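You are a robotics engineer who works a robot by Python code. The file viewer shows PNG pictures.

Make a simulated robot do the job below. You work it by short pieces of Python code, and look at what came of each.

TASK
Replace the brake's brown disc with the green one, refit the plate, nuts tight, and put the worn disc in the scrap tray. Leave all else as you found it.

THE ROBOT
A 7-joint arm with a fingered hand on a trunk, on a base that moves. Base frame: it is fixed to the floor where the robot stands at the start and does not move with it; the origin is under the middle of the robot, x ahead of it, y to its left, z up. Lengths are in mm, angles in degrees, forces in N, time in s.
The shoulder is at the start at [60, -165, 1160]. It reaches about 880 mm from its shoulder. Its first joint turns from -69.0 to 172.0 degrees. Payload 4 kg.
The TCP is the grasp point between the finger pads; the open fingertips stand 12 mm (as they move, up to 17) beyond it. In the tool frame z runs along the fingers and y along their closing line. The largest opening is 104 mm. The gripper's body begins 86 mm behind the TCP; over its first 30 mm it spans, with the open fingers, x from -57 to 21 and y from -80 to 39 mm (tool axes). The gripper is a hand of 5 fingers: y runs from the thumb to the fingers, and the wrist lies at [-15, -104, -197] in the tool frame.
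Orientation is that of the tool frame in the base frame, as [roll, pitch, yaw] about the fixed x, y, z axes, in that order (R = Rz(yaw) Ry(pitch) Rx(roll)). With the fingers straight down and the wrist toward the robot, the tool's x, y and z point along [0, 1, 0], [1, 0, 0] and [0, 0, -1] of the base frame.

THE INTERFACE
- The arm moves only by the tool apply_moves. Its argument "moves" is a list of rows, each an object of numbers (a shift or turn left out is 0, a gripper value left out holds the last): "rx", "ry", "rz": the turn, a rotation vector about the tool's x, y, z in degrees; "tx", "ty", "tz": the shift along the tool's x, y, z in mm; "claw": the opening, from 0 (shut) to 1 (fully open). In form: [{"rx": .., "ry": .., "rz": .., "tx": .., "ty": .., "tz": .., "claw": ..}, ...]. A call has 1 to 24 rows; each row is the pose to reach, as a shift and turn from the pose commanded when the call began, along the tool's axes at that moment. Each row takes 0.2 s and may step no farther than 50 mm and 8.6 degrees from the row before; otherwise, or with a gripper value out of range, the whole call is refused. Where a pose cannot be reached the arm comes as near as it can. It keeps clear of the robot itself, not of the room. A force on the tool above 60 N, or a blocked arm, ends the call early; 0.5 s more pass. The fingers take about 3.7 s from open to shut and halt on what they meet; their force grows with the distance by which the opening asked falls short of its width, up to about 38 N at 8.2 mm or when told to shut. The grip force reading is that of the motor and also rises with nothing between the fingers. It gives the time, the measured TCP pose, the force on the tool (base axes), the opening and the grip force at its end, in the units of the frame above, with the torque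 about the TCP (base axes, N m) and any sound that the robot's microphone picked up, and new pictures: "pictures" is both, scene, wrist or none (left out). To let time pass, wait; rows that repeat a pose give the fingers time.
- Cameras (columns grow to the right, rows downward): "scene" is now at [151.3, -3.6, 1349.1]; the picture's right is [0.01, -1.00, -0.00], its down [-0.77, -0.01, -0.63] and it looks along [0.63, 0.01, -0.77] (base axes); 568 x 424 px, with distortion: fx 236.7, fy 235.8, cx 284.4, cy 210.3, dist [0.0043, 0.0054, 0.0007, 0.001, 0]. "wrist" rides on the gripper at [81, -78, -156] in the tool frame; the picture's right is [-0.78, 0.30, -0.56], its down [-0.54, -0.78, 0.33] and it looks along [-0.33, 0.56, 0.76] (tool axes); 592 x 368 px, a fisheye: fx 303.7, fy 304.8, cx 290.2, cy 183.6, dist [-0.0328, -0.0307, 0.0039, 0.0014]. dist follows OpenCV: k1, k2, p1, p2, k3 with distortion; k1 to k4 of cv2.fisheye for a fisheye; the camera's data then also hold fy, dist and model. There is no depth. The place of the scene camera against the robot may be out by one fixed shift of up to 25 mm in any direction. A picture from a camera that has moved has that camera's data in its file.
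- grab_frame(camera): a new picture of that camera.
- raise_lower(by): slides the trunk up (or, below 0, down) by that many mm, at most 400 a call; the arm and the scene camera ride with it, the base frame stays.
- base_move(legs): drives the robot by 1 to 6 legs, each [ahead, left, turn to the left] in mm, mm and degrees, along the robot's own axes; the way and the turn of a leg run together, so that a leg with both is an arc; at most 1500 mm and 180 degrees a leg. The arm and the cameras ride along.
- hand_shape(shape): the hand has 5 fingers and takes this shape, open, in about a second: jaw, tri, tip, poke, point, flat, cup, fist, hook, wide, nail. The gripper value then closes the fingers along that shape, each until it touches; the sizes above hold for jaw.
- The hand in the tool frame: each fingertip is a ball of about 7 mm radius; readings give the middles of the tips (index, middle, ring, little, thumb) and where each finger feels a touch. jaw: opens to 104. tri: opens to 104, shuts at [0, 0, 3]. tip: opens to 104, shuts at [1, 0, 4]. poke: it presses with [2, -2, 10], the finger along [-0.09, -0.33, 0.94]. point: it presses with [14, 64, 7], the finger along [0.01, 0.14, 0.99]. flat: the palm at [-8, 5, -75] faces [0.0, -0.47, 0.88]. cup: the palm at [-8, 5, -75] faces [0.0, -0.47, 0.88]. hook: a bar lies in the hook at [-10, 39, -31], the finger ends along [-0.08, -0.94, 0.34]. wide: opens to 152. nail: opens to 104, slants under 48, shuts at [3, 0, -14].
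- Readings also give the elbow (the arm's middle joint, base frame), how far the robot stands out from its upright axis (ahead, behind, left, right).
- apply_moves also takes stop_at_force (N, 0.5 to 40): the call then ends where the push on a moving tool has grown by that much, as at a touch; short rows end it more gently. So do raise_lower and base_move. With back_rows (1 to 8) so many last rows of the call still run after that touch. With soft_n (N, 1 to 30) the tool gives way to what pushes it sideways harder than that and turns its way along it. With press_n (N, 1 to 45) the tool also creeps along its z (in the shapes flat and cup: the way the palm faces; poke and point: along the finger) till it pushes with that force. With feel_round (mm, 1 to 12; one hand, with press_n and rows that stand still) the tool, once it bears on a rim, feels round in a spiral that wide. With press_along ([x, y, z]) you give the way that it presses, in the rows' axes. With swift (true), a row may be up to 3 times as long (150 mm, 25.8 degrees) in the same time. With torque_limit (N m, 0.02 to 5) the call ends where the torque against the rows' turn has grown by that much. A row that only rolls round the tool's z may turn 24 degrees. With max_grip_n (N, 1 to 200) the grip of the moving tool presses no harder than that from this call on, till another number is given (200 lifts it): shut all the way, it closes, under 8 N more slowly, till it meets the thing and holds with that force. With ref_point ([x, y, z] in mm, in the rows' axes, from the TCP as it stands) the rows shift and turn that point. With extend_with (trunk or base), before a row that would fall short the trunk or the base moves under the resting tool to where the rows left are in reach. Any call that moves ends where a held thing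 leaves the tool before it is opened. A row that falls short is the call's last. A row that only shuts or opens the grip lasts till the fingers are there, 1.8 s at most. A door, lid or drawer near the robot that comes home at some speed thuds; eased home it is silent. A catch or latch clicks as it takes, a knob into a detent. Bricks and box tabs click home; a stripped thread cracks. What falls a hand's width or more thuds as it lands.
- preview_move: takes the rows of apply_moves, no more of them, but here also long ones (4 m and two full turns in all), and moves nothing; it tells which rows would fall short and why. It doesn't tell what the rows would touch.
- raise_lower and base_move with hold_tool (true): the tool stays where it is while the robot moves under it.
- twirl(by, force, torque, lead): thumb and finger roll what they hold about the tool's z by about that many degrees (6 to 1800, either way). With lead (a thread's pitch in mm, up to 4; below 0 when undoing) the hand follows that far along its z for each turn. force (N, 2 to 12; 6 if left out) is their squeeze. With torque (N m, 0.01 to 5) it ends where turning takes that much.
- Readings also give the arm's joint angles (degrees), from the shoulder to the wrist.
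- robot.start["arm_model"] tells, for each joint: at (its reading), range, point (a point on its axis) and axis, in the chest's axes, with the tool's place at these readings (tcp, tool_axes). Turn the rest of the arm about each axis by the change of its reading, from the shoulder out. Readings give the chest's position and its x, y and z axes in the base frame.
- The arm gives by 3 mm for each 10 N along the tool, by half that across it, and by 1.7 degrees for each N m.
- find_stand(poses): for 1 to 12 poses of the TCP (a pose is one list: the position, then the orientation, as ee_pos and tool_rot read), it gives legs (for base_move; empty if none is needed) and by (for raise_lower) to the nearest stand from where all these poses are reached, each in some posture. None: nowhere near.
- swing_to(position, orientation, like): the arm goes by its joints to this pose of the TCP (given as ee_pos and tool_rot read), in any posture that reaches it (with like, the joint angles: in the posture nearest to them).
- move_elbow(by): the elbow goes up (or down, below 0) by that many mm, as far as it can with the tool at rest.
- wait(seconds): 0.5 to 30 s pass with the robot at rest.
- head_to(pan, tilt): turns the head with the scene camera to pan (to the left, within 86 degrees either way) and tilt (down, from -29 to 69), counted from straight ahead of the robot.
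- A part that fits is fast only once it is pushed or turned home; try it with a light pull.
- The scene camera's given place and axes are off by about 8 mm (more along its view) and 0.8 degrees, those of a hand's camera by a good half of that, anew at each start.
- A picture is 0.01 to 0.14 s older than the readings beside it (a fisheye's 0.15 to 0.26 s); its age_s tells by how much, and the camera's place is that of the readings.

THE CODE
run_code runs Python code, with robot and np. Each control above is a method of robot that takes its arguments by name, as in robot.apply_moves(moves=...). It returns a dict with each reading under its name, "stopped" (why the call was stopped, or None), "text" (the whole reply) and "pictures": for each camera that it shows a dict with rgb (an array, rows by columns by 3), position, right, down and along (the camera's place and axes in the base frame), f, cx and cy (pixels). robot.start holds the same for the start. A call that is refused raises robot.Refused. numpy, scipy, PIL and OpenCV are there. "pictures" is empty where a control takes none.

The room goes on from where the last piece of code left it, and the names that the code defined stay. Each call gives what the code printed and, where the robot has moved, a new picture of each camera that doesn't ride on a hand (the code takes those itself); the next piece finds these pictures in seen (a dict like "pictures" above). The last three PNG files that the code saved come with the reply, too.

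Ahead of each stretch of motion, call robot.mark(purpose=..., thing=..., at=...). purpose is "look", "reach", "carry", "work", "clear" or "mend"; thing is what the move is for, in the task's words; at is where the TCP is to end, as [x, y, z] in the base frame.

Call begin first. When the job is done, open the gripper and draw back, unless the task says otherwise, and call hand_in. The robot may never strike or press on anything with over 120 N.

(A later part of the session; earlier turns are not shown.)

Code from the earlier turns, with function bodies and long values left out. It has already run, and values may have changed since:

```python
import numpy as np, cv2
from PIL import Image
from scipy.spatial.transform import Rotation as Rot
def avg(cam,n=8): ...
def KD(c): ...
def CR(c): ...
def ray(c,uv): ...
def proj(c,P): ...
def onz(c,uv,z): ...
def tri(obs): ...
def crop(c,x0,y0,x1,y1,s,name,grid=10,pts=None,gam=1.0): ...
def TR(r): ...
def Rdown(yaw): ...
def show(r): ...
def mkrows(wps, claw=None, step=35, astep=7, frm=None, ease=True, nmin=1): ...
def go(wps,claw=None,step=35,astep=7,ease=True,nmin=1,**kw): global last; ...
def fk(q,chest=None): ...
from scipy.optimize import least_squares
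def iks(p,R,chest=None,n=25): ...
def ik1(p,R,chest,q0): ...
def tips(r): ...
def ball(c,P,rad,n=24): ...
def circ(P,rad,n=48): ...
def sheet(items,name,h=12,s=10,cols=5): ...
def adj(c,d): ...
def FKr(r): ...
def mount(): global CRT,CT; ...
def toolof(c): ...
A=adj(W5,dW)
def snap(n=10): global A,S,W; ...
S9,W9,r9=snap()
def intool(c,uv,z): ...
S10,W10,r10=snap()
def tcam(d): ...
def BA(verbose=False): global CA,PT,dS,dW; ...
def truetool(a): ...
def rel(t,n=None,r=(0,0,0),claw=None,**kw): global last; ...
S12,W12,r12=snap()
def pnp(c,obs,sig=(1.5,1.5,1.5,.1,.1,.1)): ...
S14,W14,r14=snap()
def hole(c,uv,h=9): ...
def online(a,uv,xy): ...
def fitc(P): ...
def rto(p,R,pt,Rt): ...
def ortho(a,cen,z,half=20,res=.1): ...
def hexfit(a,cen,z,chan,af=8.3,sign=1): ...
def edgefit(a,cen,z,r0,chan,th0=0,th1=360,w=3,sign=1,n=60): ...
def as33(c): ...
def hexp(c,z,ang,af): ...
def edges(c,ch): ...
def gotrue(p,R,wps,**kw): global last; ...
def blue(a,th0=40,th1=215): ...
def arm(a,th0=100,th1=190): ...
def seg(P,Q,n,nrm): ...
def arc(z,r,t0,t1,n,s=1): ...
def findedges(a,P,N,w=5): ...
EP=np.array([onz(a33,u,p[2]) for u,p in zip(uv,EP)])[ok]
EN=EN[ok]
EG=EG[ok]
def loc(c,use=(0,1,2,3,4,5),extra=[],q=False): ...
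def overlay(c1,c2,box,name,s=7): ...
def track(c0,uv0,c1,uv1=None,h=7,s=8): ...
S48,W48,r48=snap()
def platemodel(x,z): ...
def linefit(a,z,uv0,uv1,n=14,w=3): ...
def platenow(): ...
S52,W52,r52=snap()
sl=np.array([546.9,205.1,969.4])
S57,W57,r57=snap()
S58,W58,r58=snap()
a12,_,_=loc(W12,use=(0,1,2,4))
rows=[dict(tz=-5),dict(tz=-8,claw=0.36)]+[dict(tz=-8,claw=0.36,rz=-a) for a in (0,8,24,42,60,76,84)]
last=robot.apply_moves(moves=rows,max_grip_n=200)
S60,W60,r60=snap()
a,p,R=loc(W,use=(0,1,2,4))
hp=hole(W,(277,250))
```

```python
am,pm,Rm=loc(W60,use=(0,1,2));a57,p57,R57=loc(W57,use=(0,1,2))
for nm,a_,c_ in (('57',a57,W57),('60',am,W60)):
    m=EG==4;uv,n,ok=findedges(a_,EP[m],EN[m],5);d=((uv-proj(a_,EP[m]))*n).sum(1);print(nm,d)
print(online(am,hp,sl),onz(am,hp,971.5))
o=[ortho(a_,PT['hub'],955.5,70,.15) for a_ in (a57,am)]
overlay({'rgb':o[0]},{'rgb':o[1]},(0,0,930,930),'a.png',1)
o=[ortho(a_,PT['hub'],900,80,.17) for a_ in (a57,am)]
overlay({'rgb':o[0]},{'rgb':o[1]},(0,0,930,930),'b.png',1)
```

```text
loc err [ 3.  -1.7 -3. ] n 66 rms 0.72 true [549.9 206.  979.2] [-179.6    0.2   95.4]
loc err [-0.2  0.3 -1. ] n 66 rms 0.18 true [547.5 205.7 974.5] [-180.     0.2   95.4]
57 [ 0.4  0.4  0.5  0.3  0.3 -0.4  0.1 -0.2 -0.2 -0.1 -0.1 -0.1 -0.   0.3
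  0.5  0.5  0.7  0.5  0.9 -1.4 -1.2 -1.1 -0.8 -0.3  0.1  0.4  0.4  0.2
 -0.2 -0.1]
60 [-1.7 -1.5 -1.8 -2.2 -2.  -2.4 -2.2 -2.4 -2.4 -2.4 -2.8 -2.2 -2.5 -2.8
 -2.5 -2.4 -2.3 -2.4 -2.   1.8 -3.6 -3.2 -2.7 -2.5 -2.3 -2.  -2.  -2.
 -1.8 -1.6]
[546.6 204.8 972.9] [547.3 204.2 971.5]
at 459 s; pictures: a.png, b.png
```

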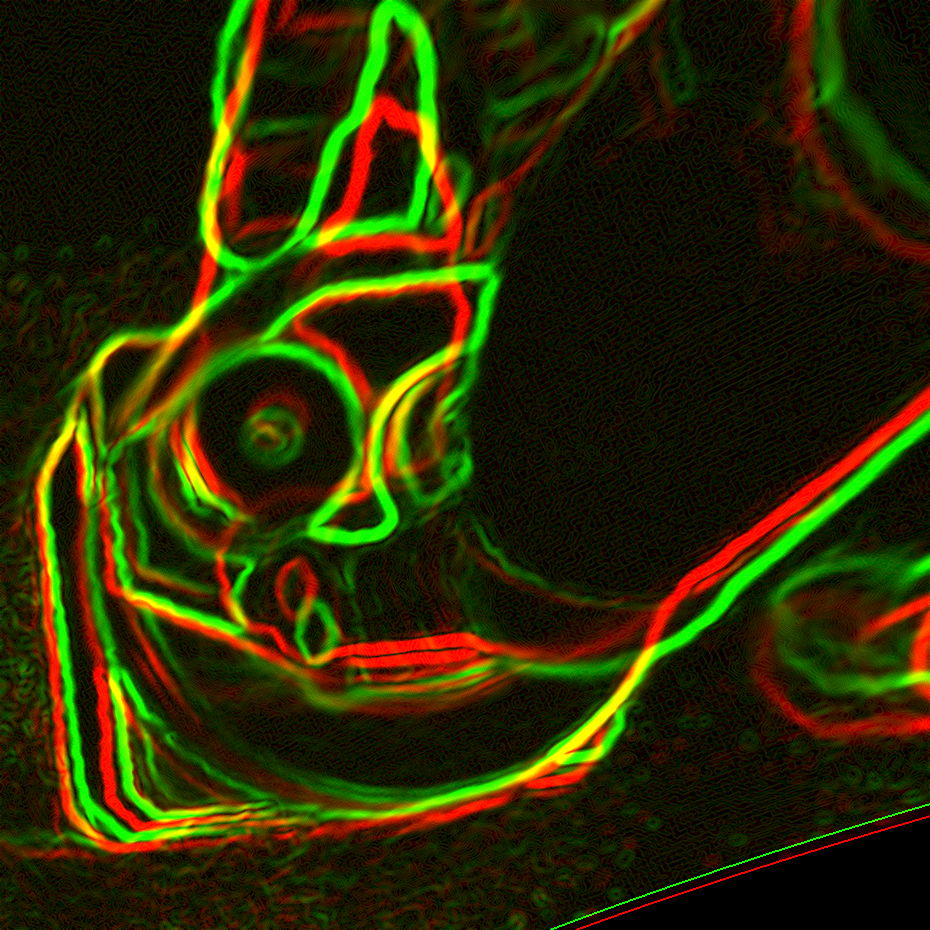

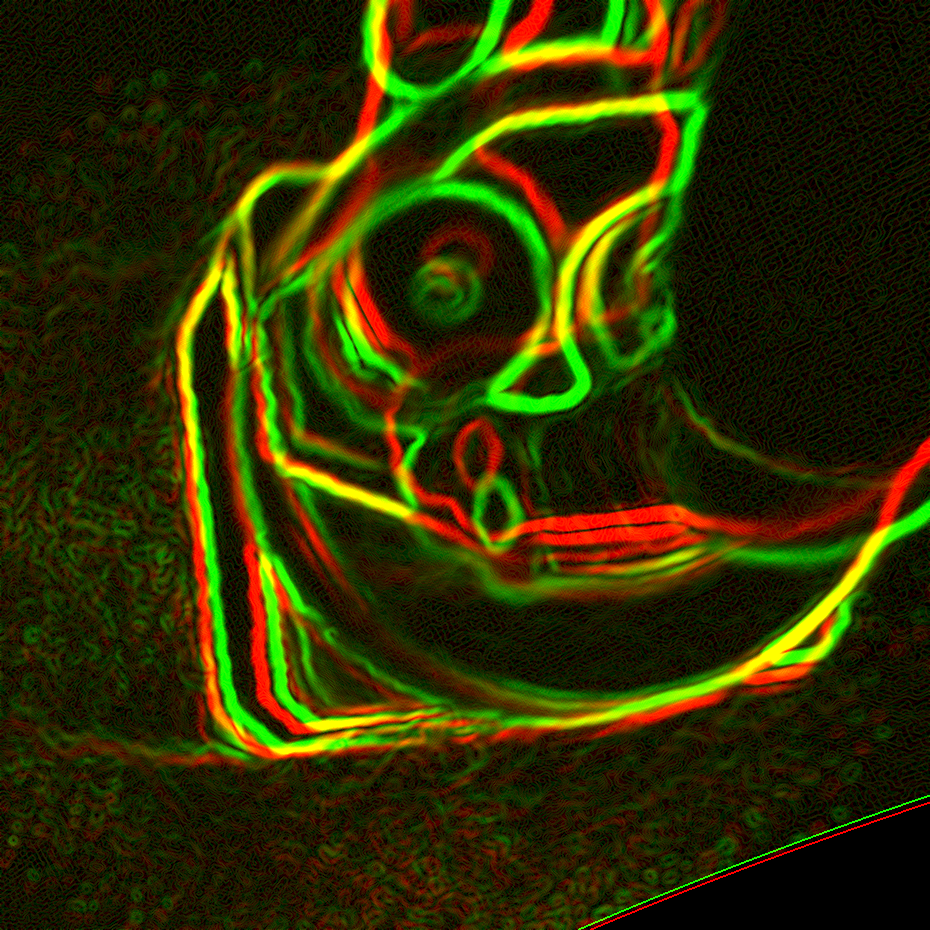

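```python
def loc(c,use=(0,1,2,4),extra=[],q=False,rs=.6):
    e=np.zeros(6);m=np.isin(EG,use);P,N=EP[m],EN[m]
    for w in (9,7,4,3):
        uv,n,ok=findedges(adj(c,dW+e),P,N,w)
        def f(e):
            a=adj(c,dW+e);r=((proj(a,P)-uv)*n).sum(1)[ok]/.5;r=np.sign(r)*np.sqrt(2*(np.sqrt(1+r*r)-1)) if w>3 else np.sign(r)*np.sqrt(np.log1p(r*r))
            return np.r_[r,e/np.array([2.5,2.5,2.5,rs,rs,rs]),np.ravel([(proj(a,PT[k])-u)/.4 for k,u in extra])]
        s=least_squares(f,e);e=s.x
    a=adj(c,dW+e);p,R=truetool(a)
    if not q: print('loc err',CR(c)@e[:3],CR(c)@e[3:],'n',ok.sum(),'rms',round(float(np.sqrt(np.mean(s.fun[:ok.sum()]**2))*.5),2),'true',p,Rot.from_matrix(R).as_euler('xyz',degrees=True))
    return a,p,R
for c in (W57,W58,W12,W14,W60):
    loc(c,use=(0,1,2));a,p,R=loc(c);print('  nut',online(a,hole(c,proj(a,sl+[0,0,3])),sl))
print(R.T@(sl+[0,0,2.5]-p))
```

```text
loc err [ 0.3 -0.3 -0.6] [0.2 0.1 0.1] n 66 rms 0.17 true [547.8 205.5 974.7] [-179.9    0.1   95.4]
loc err [-0.1 -0.5 -0.9] [0.2 0.  0.1] n 96 rms 0.25 true [547.5 205.4 974.5] [-180.     0.    95.4]
  nut [547.6 205.9 976.5]
loc err [ 0.  -1.1  0.1] [0.3 0.1 0.1] n 57 rms 0.17 true [547.3 206.5 972. ] [-179.4   -0.2   71.7]
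loc err [ 1.5 -1.1 -3.4] [ 0.3 -0.2  0.1] n 87 rms 0.29 true [549.5 206.6 968.7] [-179.7   -0.3   71.7]
  nut [548.4 205.8 969.9]
loc err [ 0.4 -3.1  0.6] [ 0.3 -0.   0.2] n 55 rms 0.2 true [549.7 206.7 967.1] [-179.7   -0.1   60.2]
loc err [ 7.2 -3.4 -5.2] [ 0.4 -0.1  0.2] n 82 rms 0.44 true [556.6 206.7 961.1] [-179.6   -0.2   60.2]
  nut [544.6 204.8 975.5]
loc err [-0.  -2.5  0. ] [0.5 0.2 0.2] n 55 rms 0.19 true [548.4 203.7 971.4] [-179.4   -0.4   60.1]
loc err [ 1.2 -3.1 -7.6] [ 0.7 -0.5  0.2] n 82 rms 0.39 true [551.7 203.5 963.8] [-179.9   -0.9   60.1]
  nut [549.1 205.6 970.2]
loc err [ 2.6  0.8 -2.5] [ 0.3 -0.1 -1.8] n 65 rms 0.19 true [547.8 207.1 979.6] [-179.7   -0.1   93.9]
loc err [ 4.2  1.7 -1.5] [ 0.1  0.1 -1.8] n 95 rms 0.26 true [548.8 207.5 980.4] [-179.5    0.1   93.9]
  nut [546.8 205.  971.1]
[-2.2 -2.   8.6]
at 459 s; pictures: none, as the robot has not moved
```

```python
rel([-1.7,-1.2,11.8],n=4,stop_at_force=3)
S61,W61,r61=snap();a,p,R=loc(W);hp=hole(W,(285,248));print(hp,R.T@(sl+[0,0,2.5]-p))
if np.linalg.norm(hp-[284.5,247.7])<3.5:
    robot.mark(purpose='work',thing='left nut',at=[547.5,206,969])
    last=robot.twirl(by=60,force=12,torque=0.35,lead=1.1);print(last['text'])
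    S62,W62,r62=snap();a,p,R=loc(W,use=(0,1,2))
crop(W,200,190,330,310,9,'b.png',gam=.7,pts=[(283.2,248)])
```

```text
t 460.2 pos [547.0, 205.9, 967.9] rot [-179.7, 0.1, 95.4] F [-0.1, 0.1, -0.2] T [-0.01, 0.03, 0.03] open 38.8 grip 0.0 stop None
tool by cam [546.5 205.3 969.6] [-179.6    0.1   95.4]
loc err [2.8 0.4 0.6] [-0.1  0.4  0.1] n 96 rms 0.28 true [548.4 205.6 969.8] [-179.3    0.2   95.5]
[282.5 249.1] [-0.3 -1.6 -2.1]
time_s: 471.7
ee_pos: [546.9, 206.0, 967.7]
tool_rot: [-179.7, 0.1, 95.4]
contact_force: [-0.5, -0.2, -0.2]
mean force: [0.38, -0.03, 0.01]
wrist_torque: [-0.02, -0.01, 0.02]
opening: 27.9
grasp_force: 0.0
shape: tip
fingertips: [[7.8, 19.3, 3.3], [-8.3, -2.8, -51.0], [-25.3, -6.8, -57.6], [-36.8, -6.5, -64.2], [-6.3, -23.4, 2.8]]
joint angles: [113.4, 23.5, -114.1, 117.2, 63.9, -67.6, 96.4]
elbow: [401.4, -112.9, 1282.7]
trunk travel left (down, up): [-657.0, 253.0]
robot x, y, heading: [49.1, 172.5, -0.3]
stands out: [543.0, 240.0, 240.0, 357.0]
chest position: [53.0, 168.4, 1163.0]
chest axes: [[1.0, -0.0023, -0.0027], [0.0023, 1.0, 0.0016], [0.0027, -0.0016, 1.0]]
head pan, tilt: [0.8, 50.5]
fingers rolled: 65.0
strokes: 4
tool by cam [546.4 205.3 969.3] [-179.7    0.1   95.4]
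loc err [ 1.1 -0.8 -1.4] [0.1 0.1 0. ] n 66 rms 0.18 true [547.2 204.8 967.6] [-179.6   -0.    95.4]
at 472 s; pictures: scene, b.png
```

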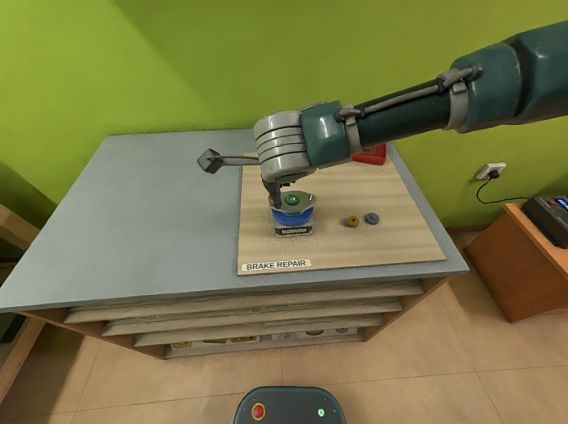

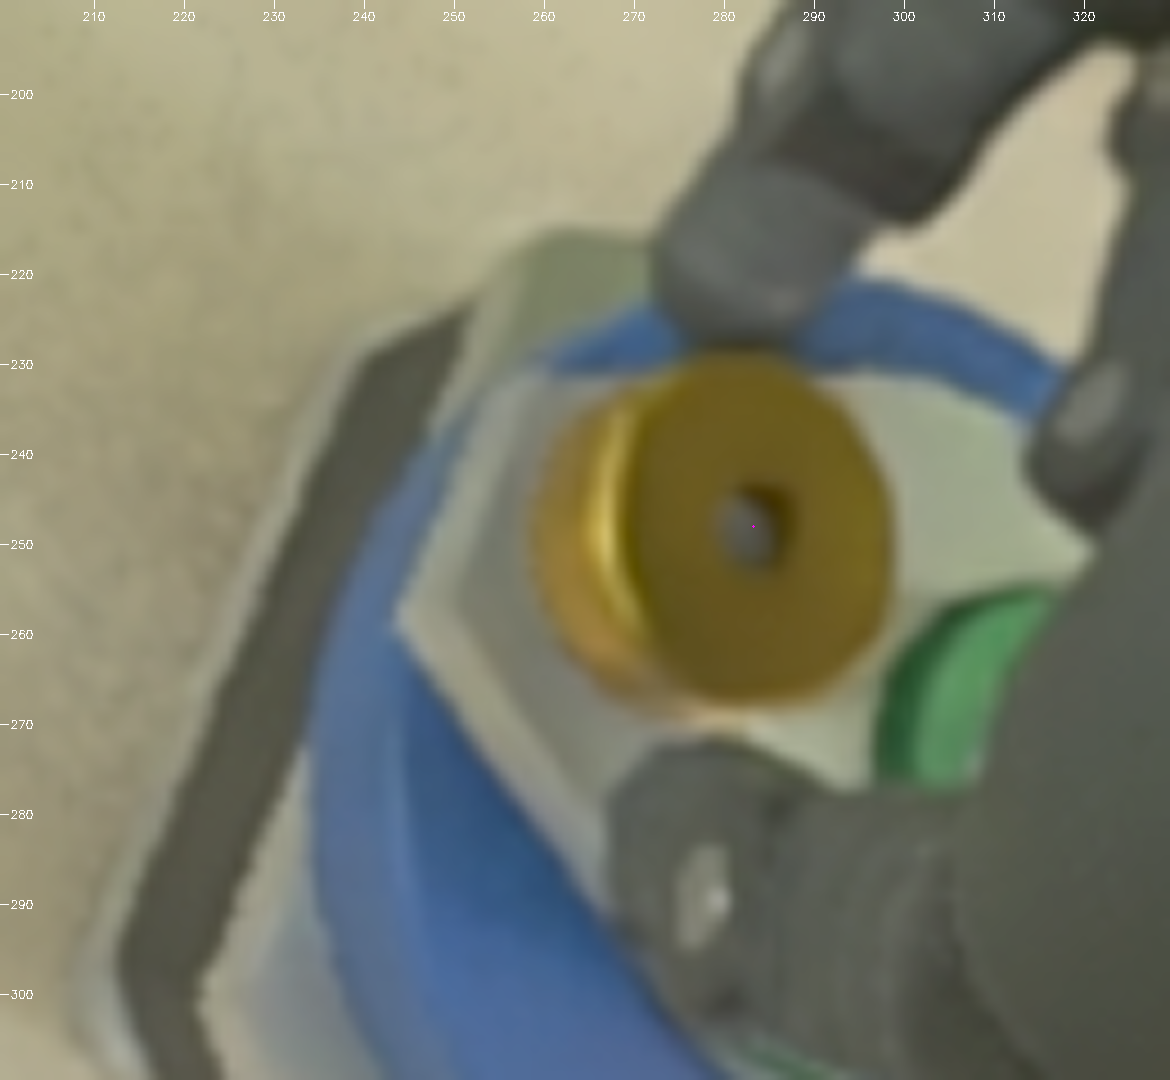

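```python
def tighten(goal=0.38,grip=30,step=6,nmax=6):
    global last
    last=robot.apply_moves(moves=[dict(claw=0.1)]*2,max_grip_n=grip);show(last);print(last['fingertips'][0],last['fingertips'][4])
    prev=0
    for k in range(nmax):
        last=robot.apply_moves(moves=[dict(rz=step/2),dict(rz=step)])
        T=last['wrist_torque'][2];f=last['fingertips']
        print((k+1)*step,'T',T,'F',last['contact_force'],'grip',last['grasp_force'],f[0],f[4],last.get('touch'),last.get('sound'))
        if T>=goal or (T<prev-0.03) or max(abs(f[0][0]),abs(f[4][0]))>7.5 or np.linalg.norm(last['contact_force'])>8: break
        prev=max(prev,T)
tighten()
S63,W63,r63=snap(4)
crop(W,200,190,330,310,9,'b.png',gam=.7,pts=[(283.2,248)])
```

```text
t 473.2 pos [545.3, 204.7, 967.7] rot [-179.7, 0.1, 95.4] F [-1.4, -0.8, 0.6] T [-0.01, -0.02, -0.02] open 17.5 grip 24.1 stop None
[0.7, 14.6, 4.0] [-1.5, -18.2, 3.0]
6 T 0.03 F [-3.3, -0.6, 0.5] grip 29.3 [0.7, 14.6, 4.0] [-3.1, -17.0, 2.0] [[1.7, 12.0, 3.2], None, None, None, [-2.2, -13.6, 2.4]] None
12 T 0.1 F [-0.9, -1.6, 1.3] grip 29.0 [0.7, 14.6, 4.0] [-3.3, -16.4, 2.3] [[1.4, 12.6, 4.1], None, None, None, [-0.4, -12.8, 1.7]] None
18 T 0.19 F [-2.6, -2.4, -0.3] grip 28.2 [0.7, 14.6, 4.0] [-3.9, -16.5, 2.4] [[1.1, 12.3, 3.9], None, None, None, [-2.2, -12.7, 2.0]] None
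24 T 0.28 F [-2.7, -4.6, -0.8] grip 28.3 [-0.4, 16.0, 3.2] [-5.4, -17.6, 2.3] [[-0.4, 11.0, 3.9], None, None, None, [-2.3, -14.2, 1.6]] None
30 T 0.25 F [-1.8, -4.1, -0.2] grip 26.8 [1.3, 15.6, 4.1] [-1.5, -17.8, 3.1] [[-0.9, 11.4, 4.6], None, None, None, [-0.7, -13.1, 3.1]] None
36 T 0.33 F [-3.1, -2.2, 0.0] grip 27.8 [-0.2, 14.9, 4.3] [0.2, -18.0, 3.0] [[0.4, 13.0, 4.0], None, None, None, [-0.4, -14.1, 3.0]] None
tool by cam [546.3 205.2 967.9] [-179.5    0.3   60.2]
at 478 s; pictures: scene, b.png
```

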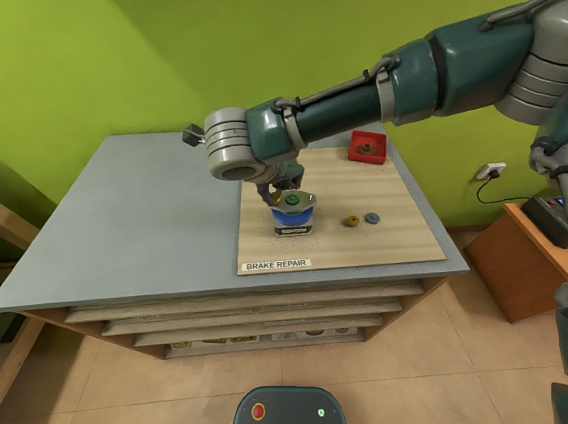

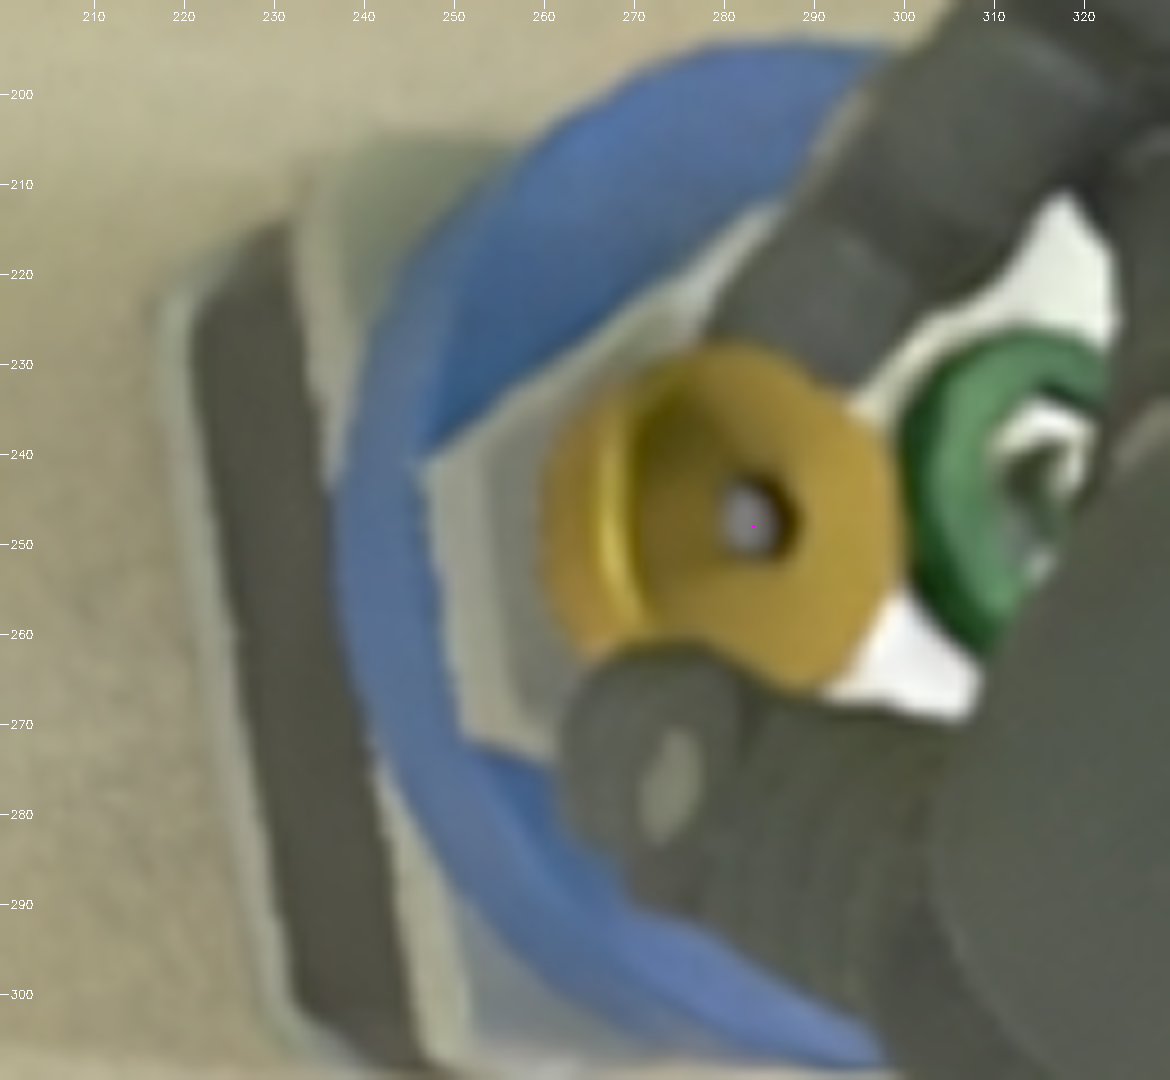

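```python
def twist(step=6):
    global last
    last=robot.apply_moves(moves=[dict(rz=step/2),dict(rz=step)]);f=last['fingertips']
    print('T',last['wrist_torque'],'F',last['contact_force'],'grip',last['grasp_force'],f[0],f[4],last.get('touch'),[l for l in last['text'].split('\n') if 'sound' in l or 'heard' in l])
    return last['wrist_torque'][2]
if twist()<0.4: twist()
S64,W64,r64=snap(8)
crop(W,200,190,330,310,9,'b.png',gam=.7,pts=[(283.2,248)])
t=[]
for c,uv in ((W12,(288,247)),(W63,(284,247))):
    t.append(cv2.resize(c['rgb'][uv[1]-30:uv[1]+30,uv[0]-48:uv[0]+22],None,fx=10,fy=10,interpolation=cv2.INTER_CUBIC))
Image.fromarray(np.vstack(t)).save('a.png')
```

```text
T [-0.02, -0.02, 0.37] F [0.2, -2.0, -1.6] grip 27.2 [-0.2, 14.9, 4.3] [-0.6, -18.0, 3.2] [[0.0, 12.8, 4.3], None, None, None, [-0.6, -13.9, 2.3]] []
T [-0.02, 0.02, 0.23] F [-8.6, -5.7, -0.4] grip 28.0 [-0.2, 14.9, 4.3] [2.2, -17.1, 2.8] [[1.7, 11.8, 4.5], None, None, None, [3.6, -12.3, 2.1]] []
tool by cam [543.6 202.7 968.9] [-179.7    0.6   47.8]
at 480 s; pictures: scene, b.png, a.png
```

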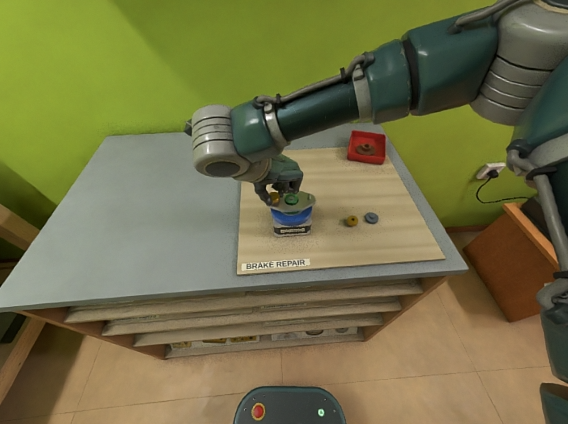

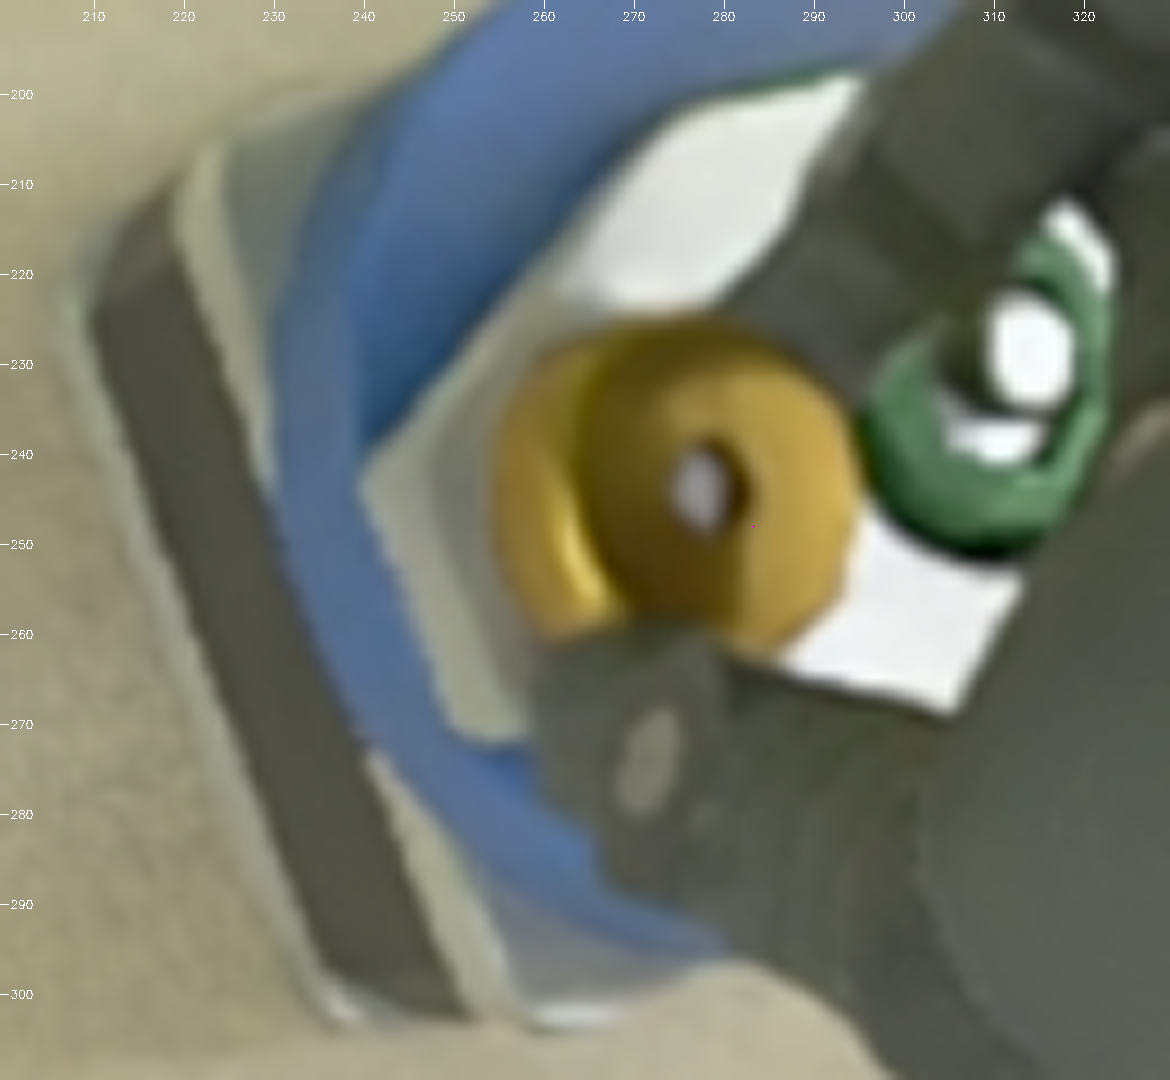

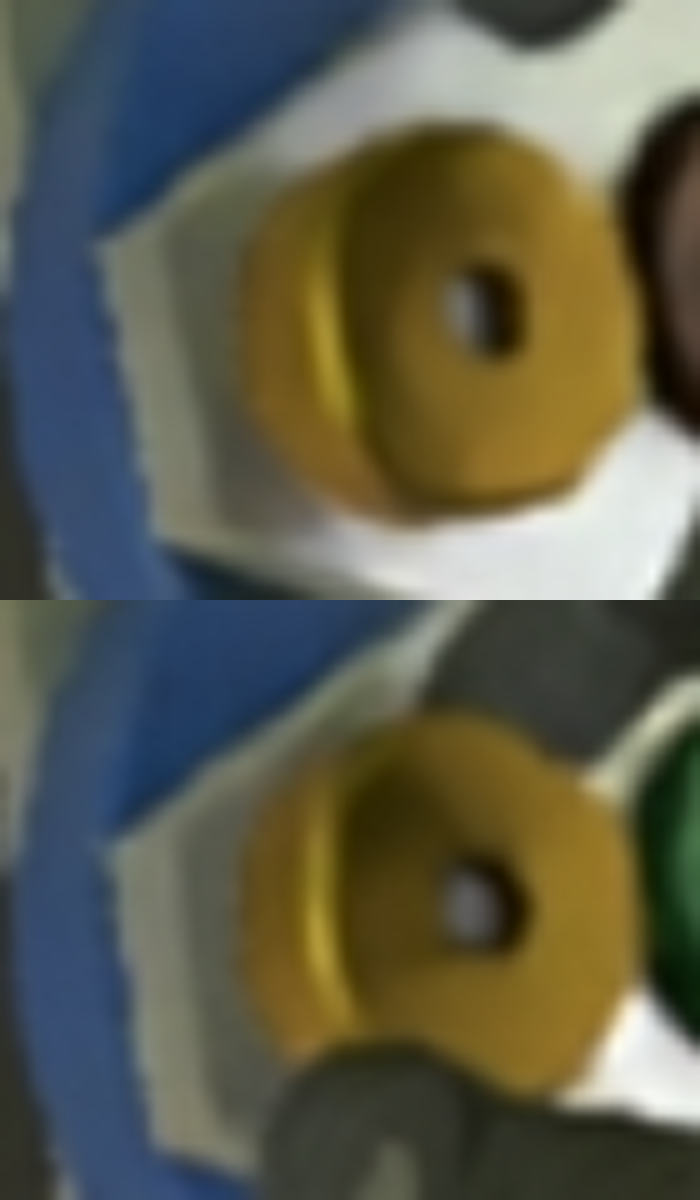

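```python
robot.mark(purpose='clear',thing='left nut',at=[547,206,1000])
last=robot.apply_moves(moves=[dict(claw=0.38)]);show(last)
robot.mark(purpose='reach',thing='right nut',at=[546,19.5,886.5])
go([([547,205.5,1000],None),([547,165,1012],Rdown(62)),([546,35,990],Rdown(90)),([546,19,955],Rdown(95)),([546,19,910],None)],step=25)
S65,W65,r65=snap()
crop(W,0,0,400,368,3,'w.png',grid=50,pts=proj(A,[PT[n] for n in ('parkR',)]))
sheet([(n,W,proj(A,PT[n])) for n in ('lab','lab2','studR','shaft','parkR')],'a.png')
```

```text
t 482.1 pos [543.3, 202.7, 967.3] rot [-179.9, 0.4, 47.7] F [0.2, 0.4, 1.1] T [0.04, -0.02, 0.0] open 40.7 grip 0.1 stop None
t 485.4 pos [547.9, 21.7, 908.7] rot [-179.8, -0.3, 94.7] F [0.0, -0.8, -1.3] T [-0.02, 0.02, 0.0] open 40.7 grip 0.1 stop None
tool by cam [547.3  23.2 908.9] [-179.8   -0.3   94.7]
at 485 s; pictures: scene, w.png, a.png
```

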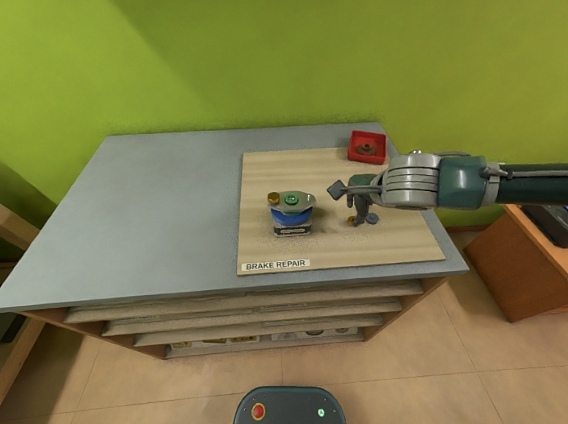

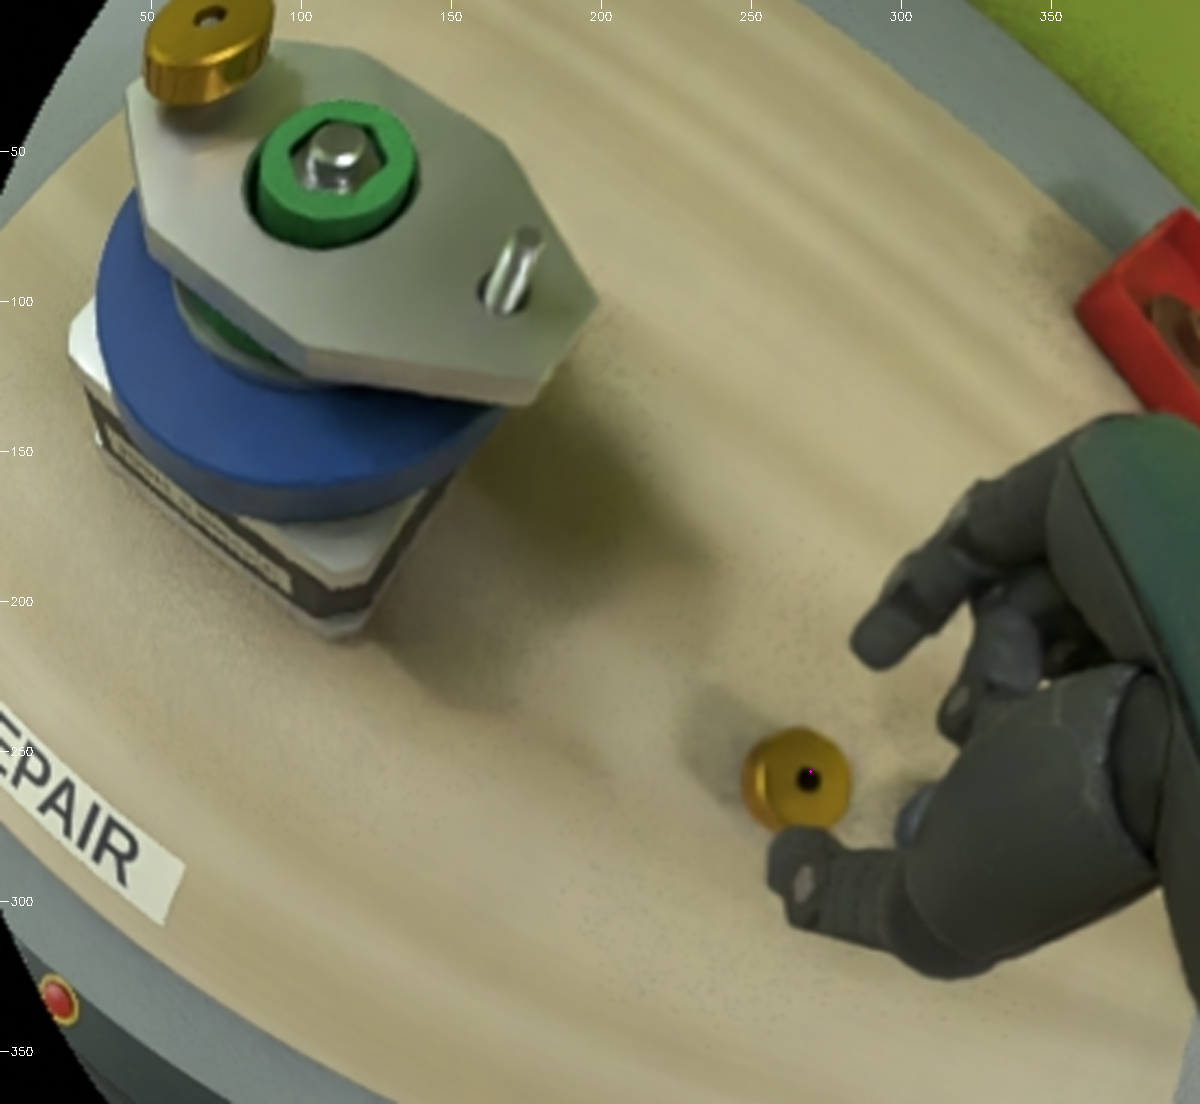

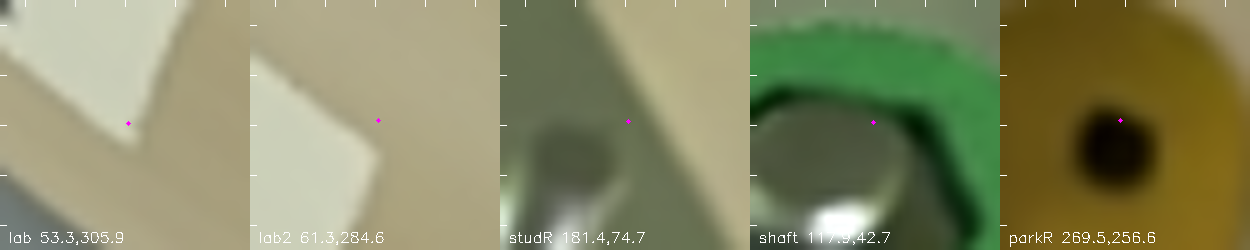

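```python
hp=hole(W65,(269,259))
o1=[('lab',(53.9,308.7)),('lab2',(61.6,287.6)),('parkR',hp)];o2=[('studR',(175.8,78.2)),('shaft',(113.5,46.4))]
a65,p,R=pnp(W65,o1+o2,sig=(2.5,2.5,2.5,.3,.3,.3))
b,pb,Rb=pnp(W65,o1,sig=(2.5,2.5,2.5,.2,.2,.2));print(onz(b,o2[0][1],969.4),onz(b,o2[1][1],963.6),onz(b,(69.5,5),972))
overlay(S52,S65,(230,160,400,280),'a.png',7)
```

```text
pnp err [ 2.9 -1.6  1.2] res [-0.4  0.  -0.4  0.1  0.  -0.5  0.7  0.  -0.2  0.5] true tool [549.2  23.2 908.9]
pnp err [1.5 0.9 1.2] res [-0.1  0.   0.1 -0.   0.  -0. ] true tool [548.9  24.1 910.2]
[553.5 130.1 969.4] [550.1 168.6 963.6] [546.5 208.  972. ]
at 485 s; pictures: a.png
```

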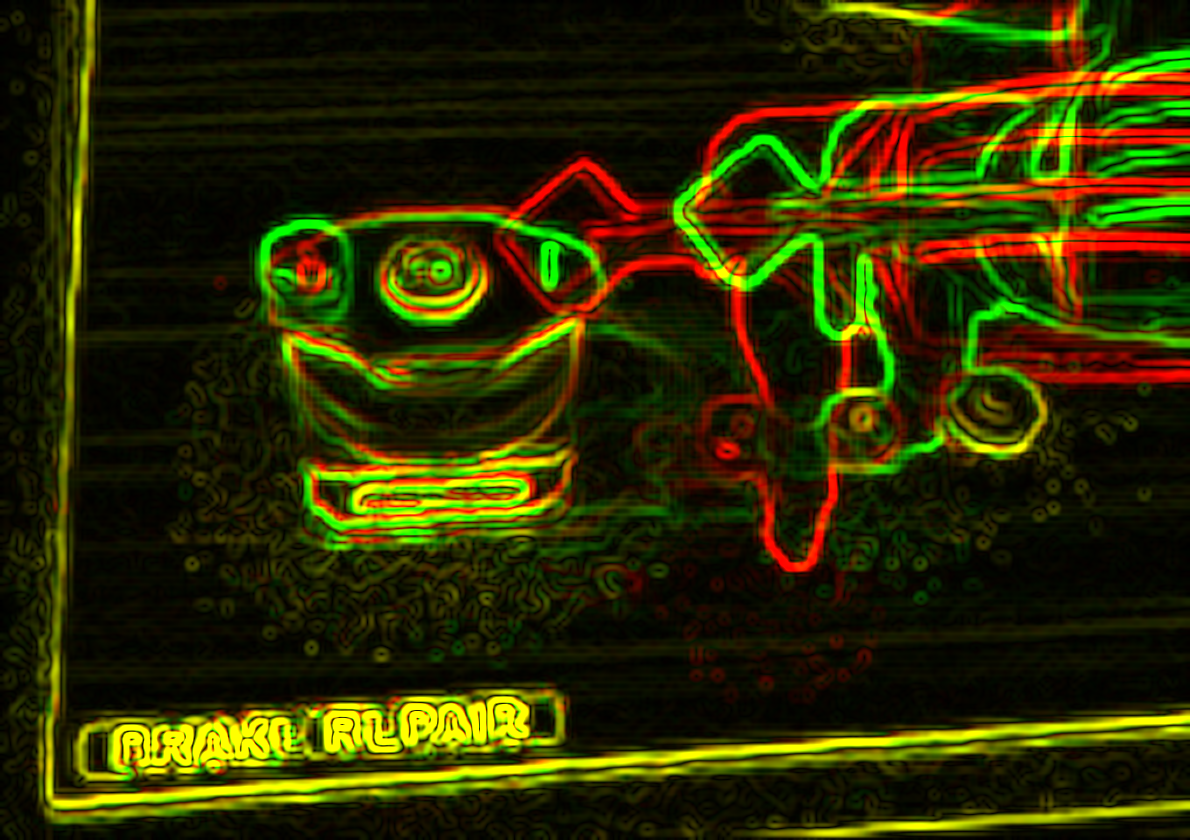

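```python
nr=onz(b,hp,889.3);t=Rb.T@(nr-pb)-np.array([0,-0.7,-2.7]);print(t)
last=robot.apply_moves(moves=[dict(tx=t[0]*min(1,f*2),ty=t[1]*min(1,f*2),tz=t[2]*f) for f in np.linspace(1/6,1,6)],stop_at_force=3);show(last)
S66,W66,r66=snap()
o9=[('lab',(38.8,297.8)),('lab2',(48.3,274))]
hp=hole(W66,(283,248))
a66,p66,R66=pnp(W66,[(n,track(W9,uv,W66,s=10)) for n,uv in o9]+[(nr,hp)]);print(hp,R66.T@(nr-p66))
crop(W,200,190,330,310,9,'b.png',gam=.7,pts=[(283.2,248)])
overlay(W10,W66,(20,0,340,340),'a.png',3)
```

```text
[-4.2 -3.  23.5]
t 487.0 pos [546.0, 17.4, 885.9] rot [-179.8, -0.2, 94.6] F [0.4, -0.4, 0.1] T [0.0, -0.01, -0.01] open 40.7 grip 0.0 stop None
tool by cam [544.4  17.3 886.2] [-179.9   -0.2   94.6]
pnp err [2.1 2.1 0.6] res [ 0.1 -0.  -0.2 -0.1  0.   0. ] true tool [546.7  19.5 886.8]
[282.8 247.6] [ 0.4 -1.2 -2.5]
at 487 s; pictures: scene, b.png, a.png
```

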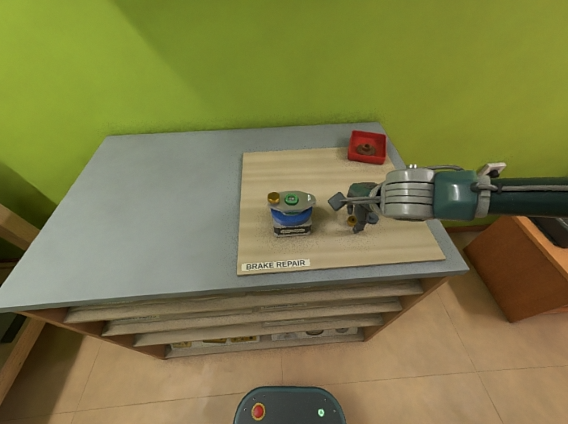

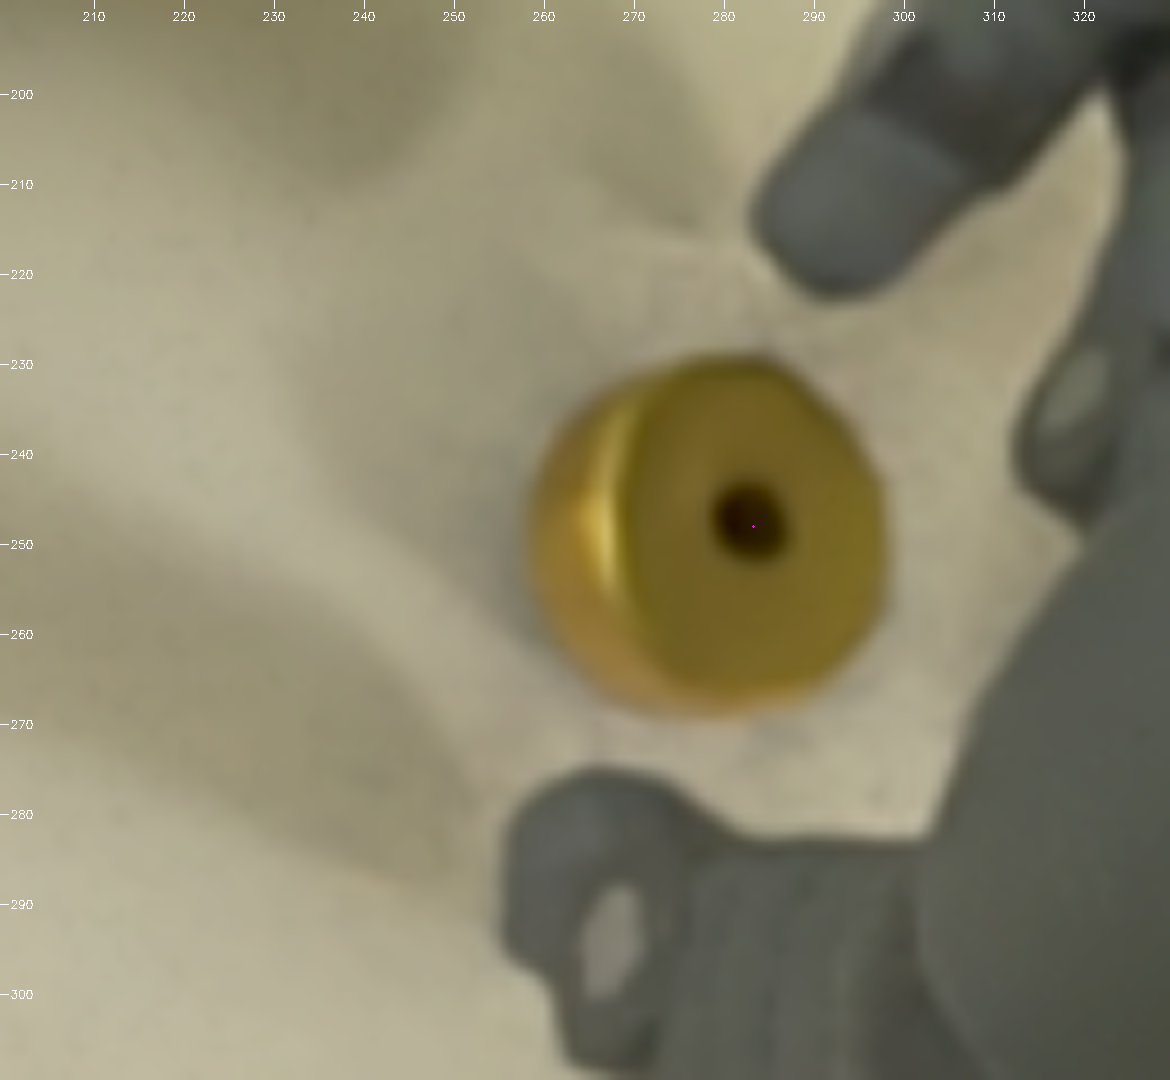

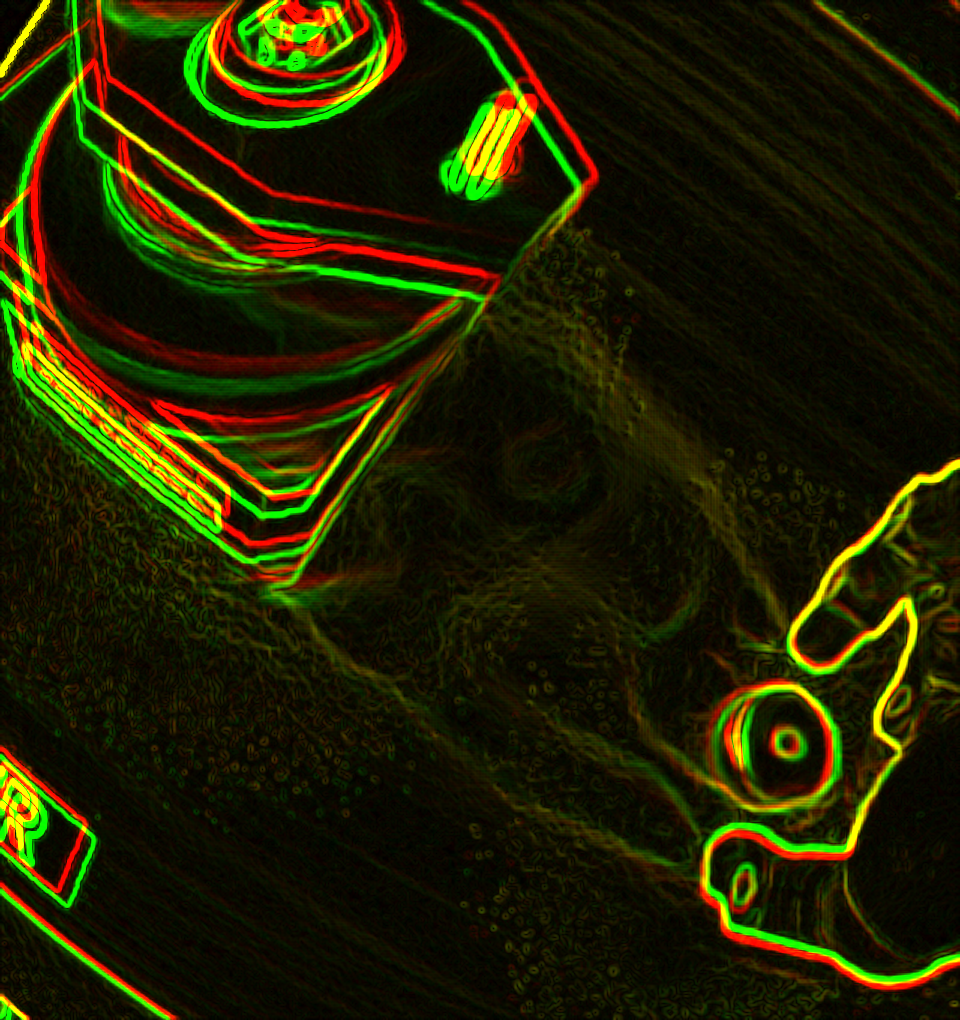

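```python
last=robot.apply_moves(moves=[dict(claw=0.1)]*2,max_grip_n=8);show(last);print(last['touch'])
S67,W67,r67=snap();hp=hole(W67,(283,248));print(hp)
if np.linalg.norm(hp-[283.2,248])<2.5:
    robot.mark(purpose='carry',thing='right nut',at=[554,129.5,976])
    gotrue(p66,R66,[([546.7,19.5,930],None),([548,35,990],None),([552,95,1012],Rdown(95)),([554,129.5,1009],None),([554,129.5,1004],None)],step=20)
    S68,W68,r68=snap()
    a,p,R=loc(W,use=(0,1,2))
    crop(W,0,0,400,368,3,'w.png',grid=50,pts=proj(a,EP))
    crop(W,140,160,330,310,7,'b.png',gam=.7,pts=proj(a,[PT['studR'],PT['studR']-[0,0,14],PT['hub'],PT['nutL']]))
    overlay(W66,W68,(230,200,330,300),'a.png',10)
```

```text
t 488.5 pos [545.9, 17.6, 885.9] rot [-179.8, -0.2, 94.6] F [0.1, 0.9, 0.2] T [-0.01, 0.0, 0.01] open 22.1 grip 8.4 stop None
[[0.1, 10.8, 3.2], None, None, None, [-0.3, -14.0, 3.1]]
tool by cam [544.4  17.5 886.3] [-179.9   -0.3   94.6]
[283.8 248.4]
t 491.5 pos [551.7, 127.1, 1003.6] rot [-179.7, -0.4, 95.2] F [-0.5, 0.3, -0.9] T [0.02, 0.02, 0.03] open 20.5 grip 8.3 stop None
tool by cam [ 551.8  126.9 1003.7] [-179.8   -0.4   95.2]
loc err [-0.2 -0.8  0.4] [-0.1 -0.  -0.1] n 72 rms 0.17 true [ 551.5  125.7 1004.3] [-179.9   -0.3   95. ]
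at 492 s; pictures: scene, w.png, b.png, a.png
```

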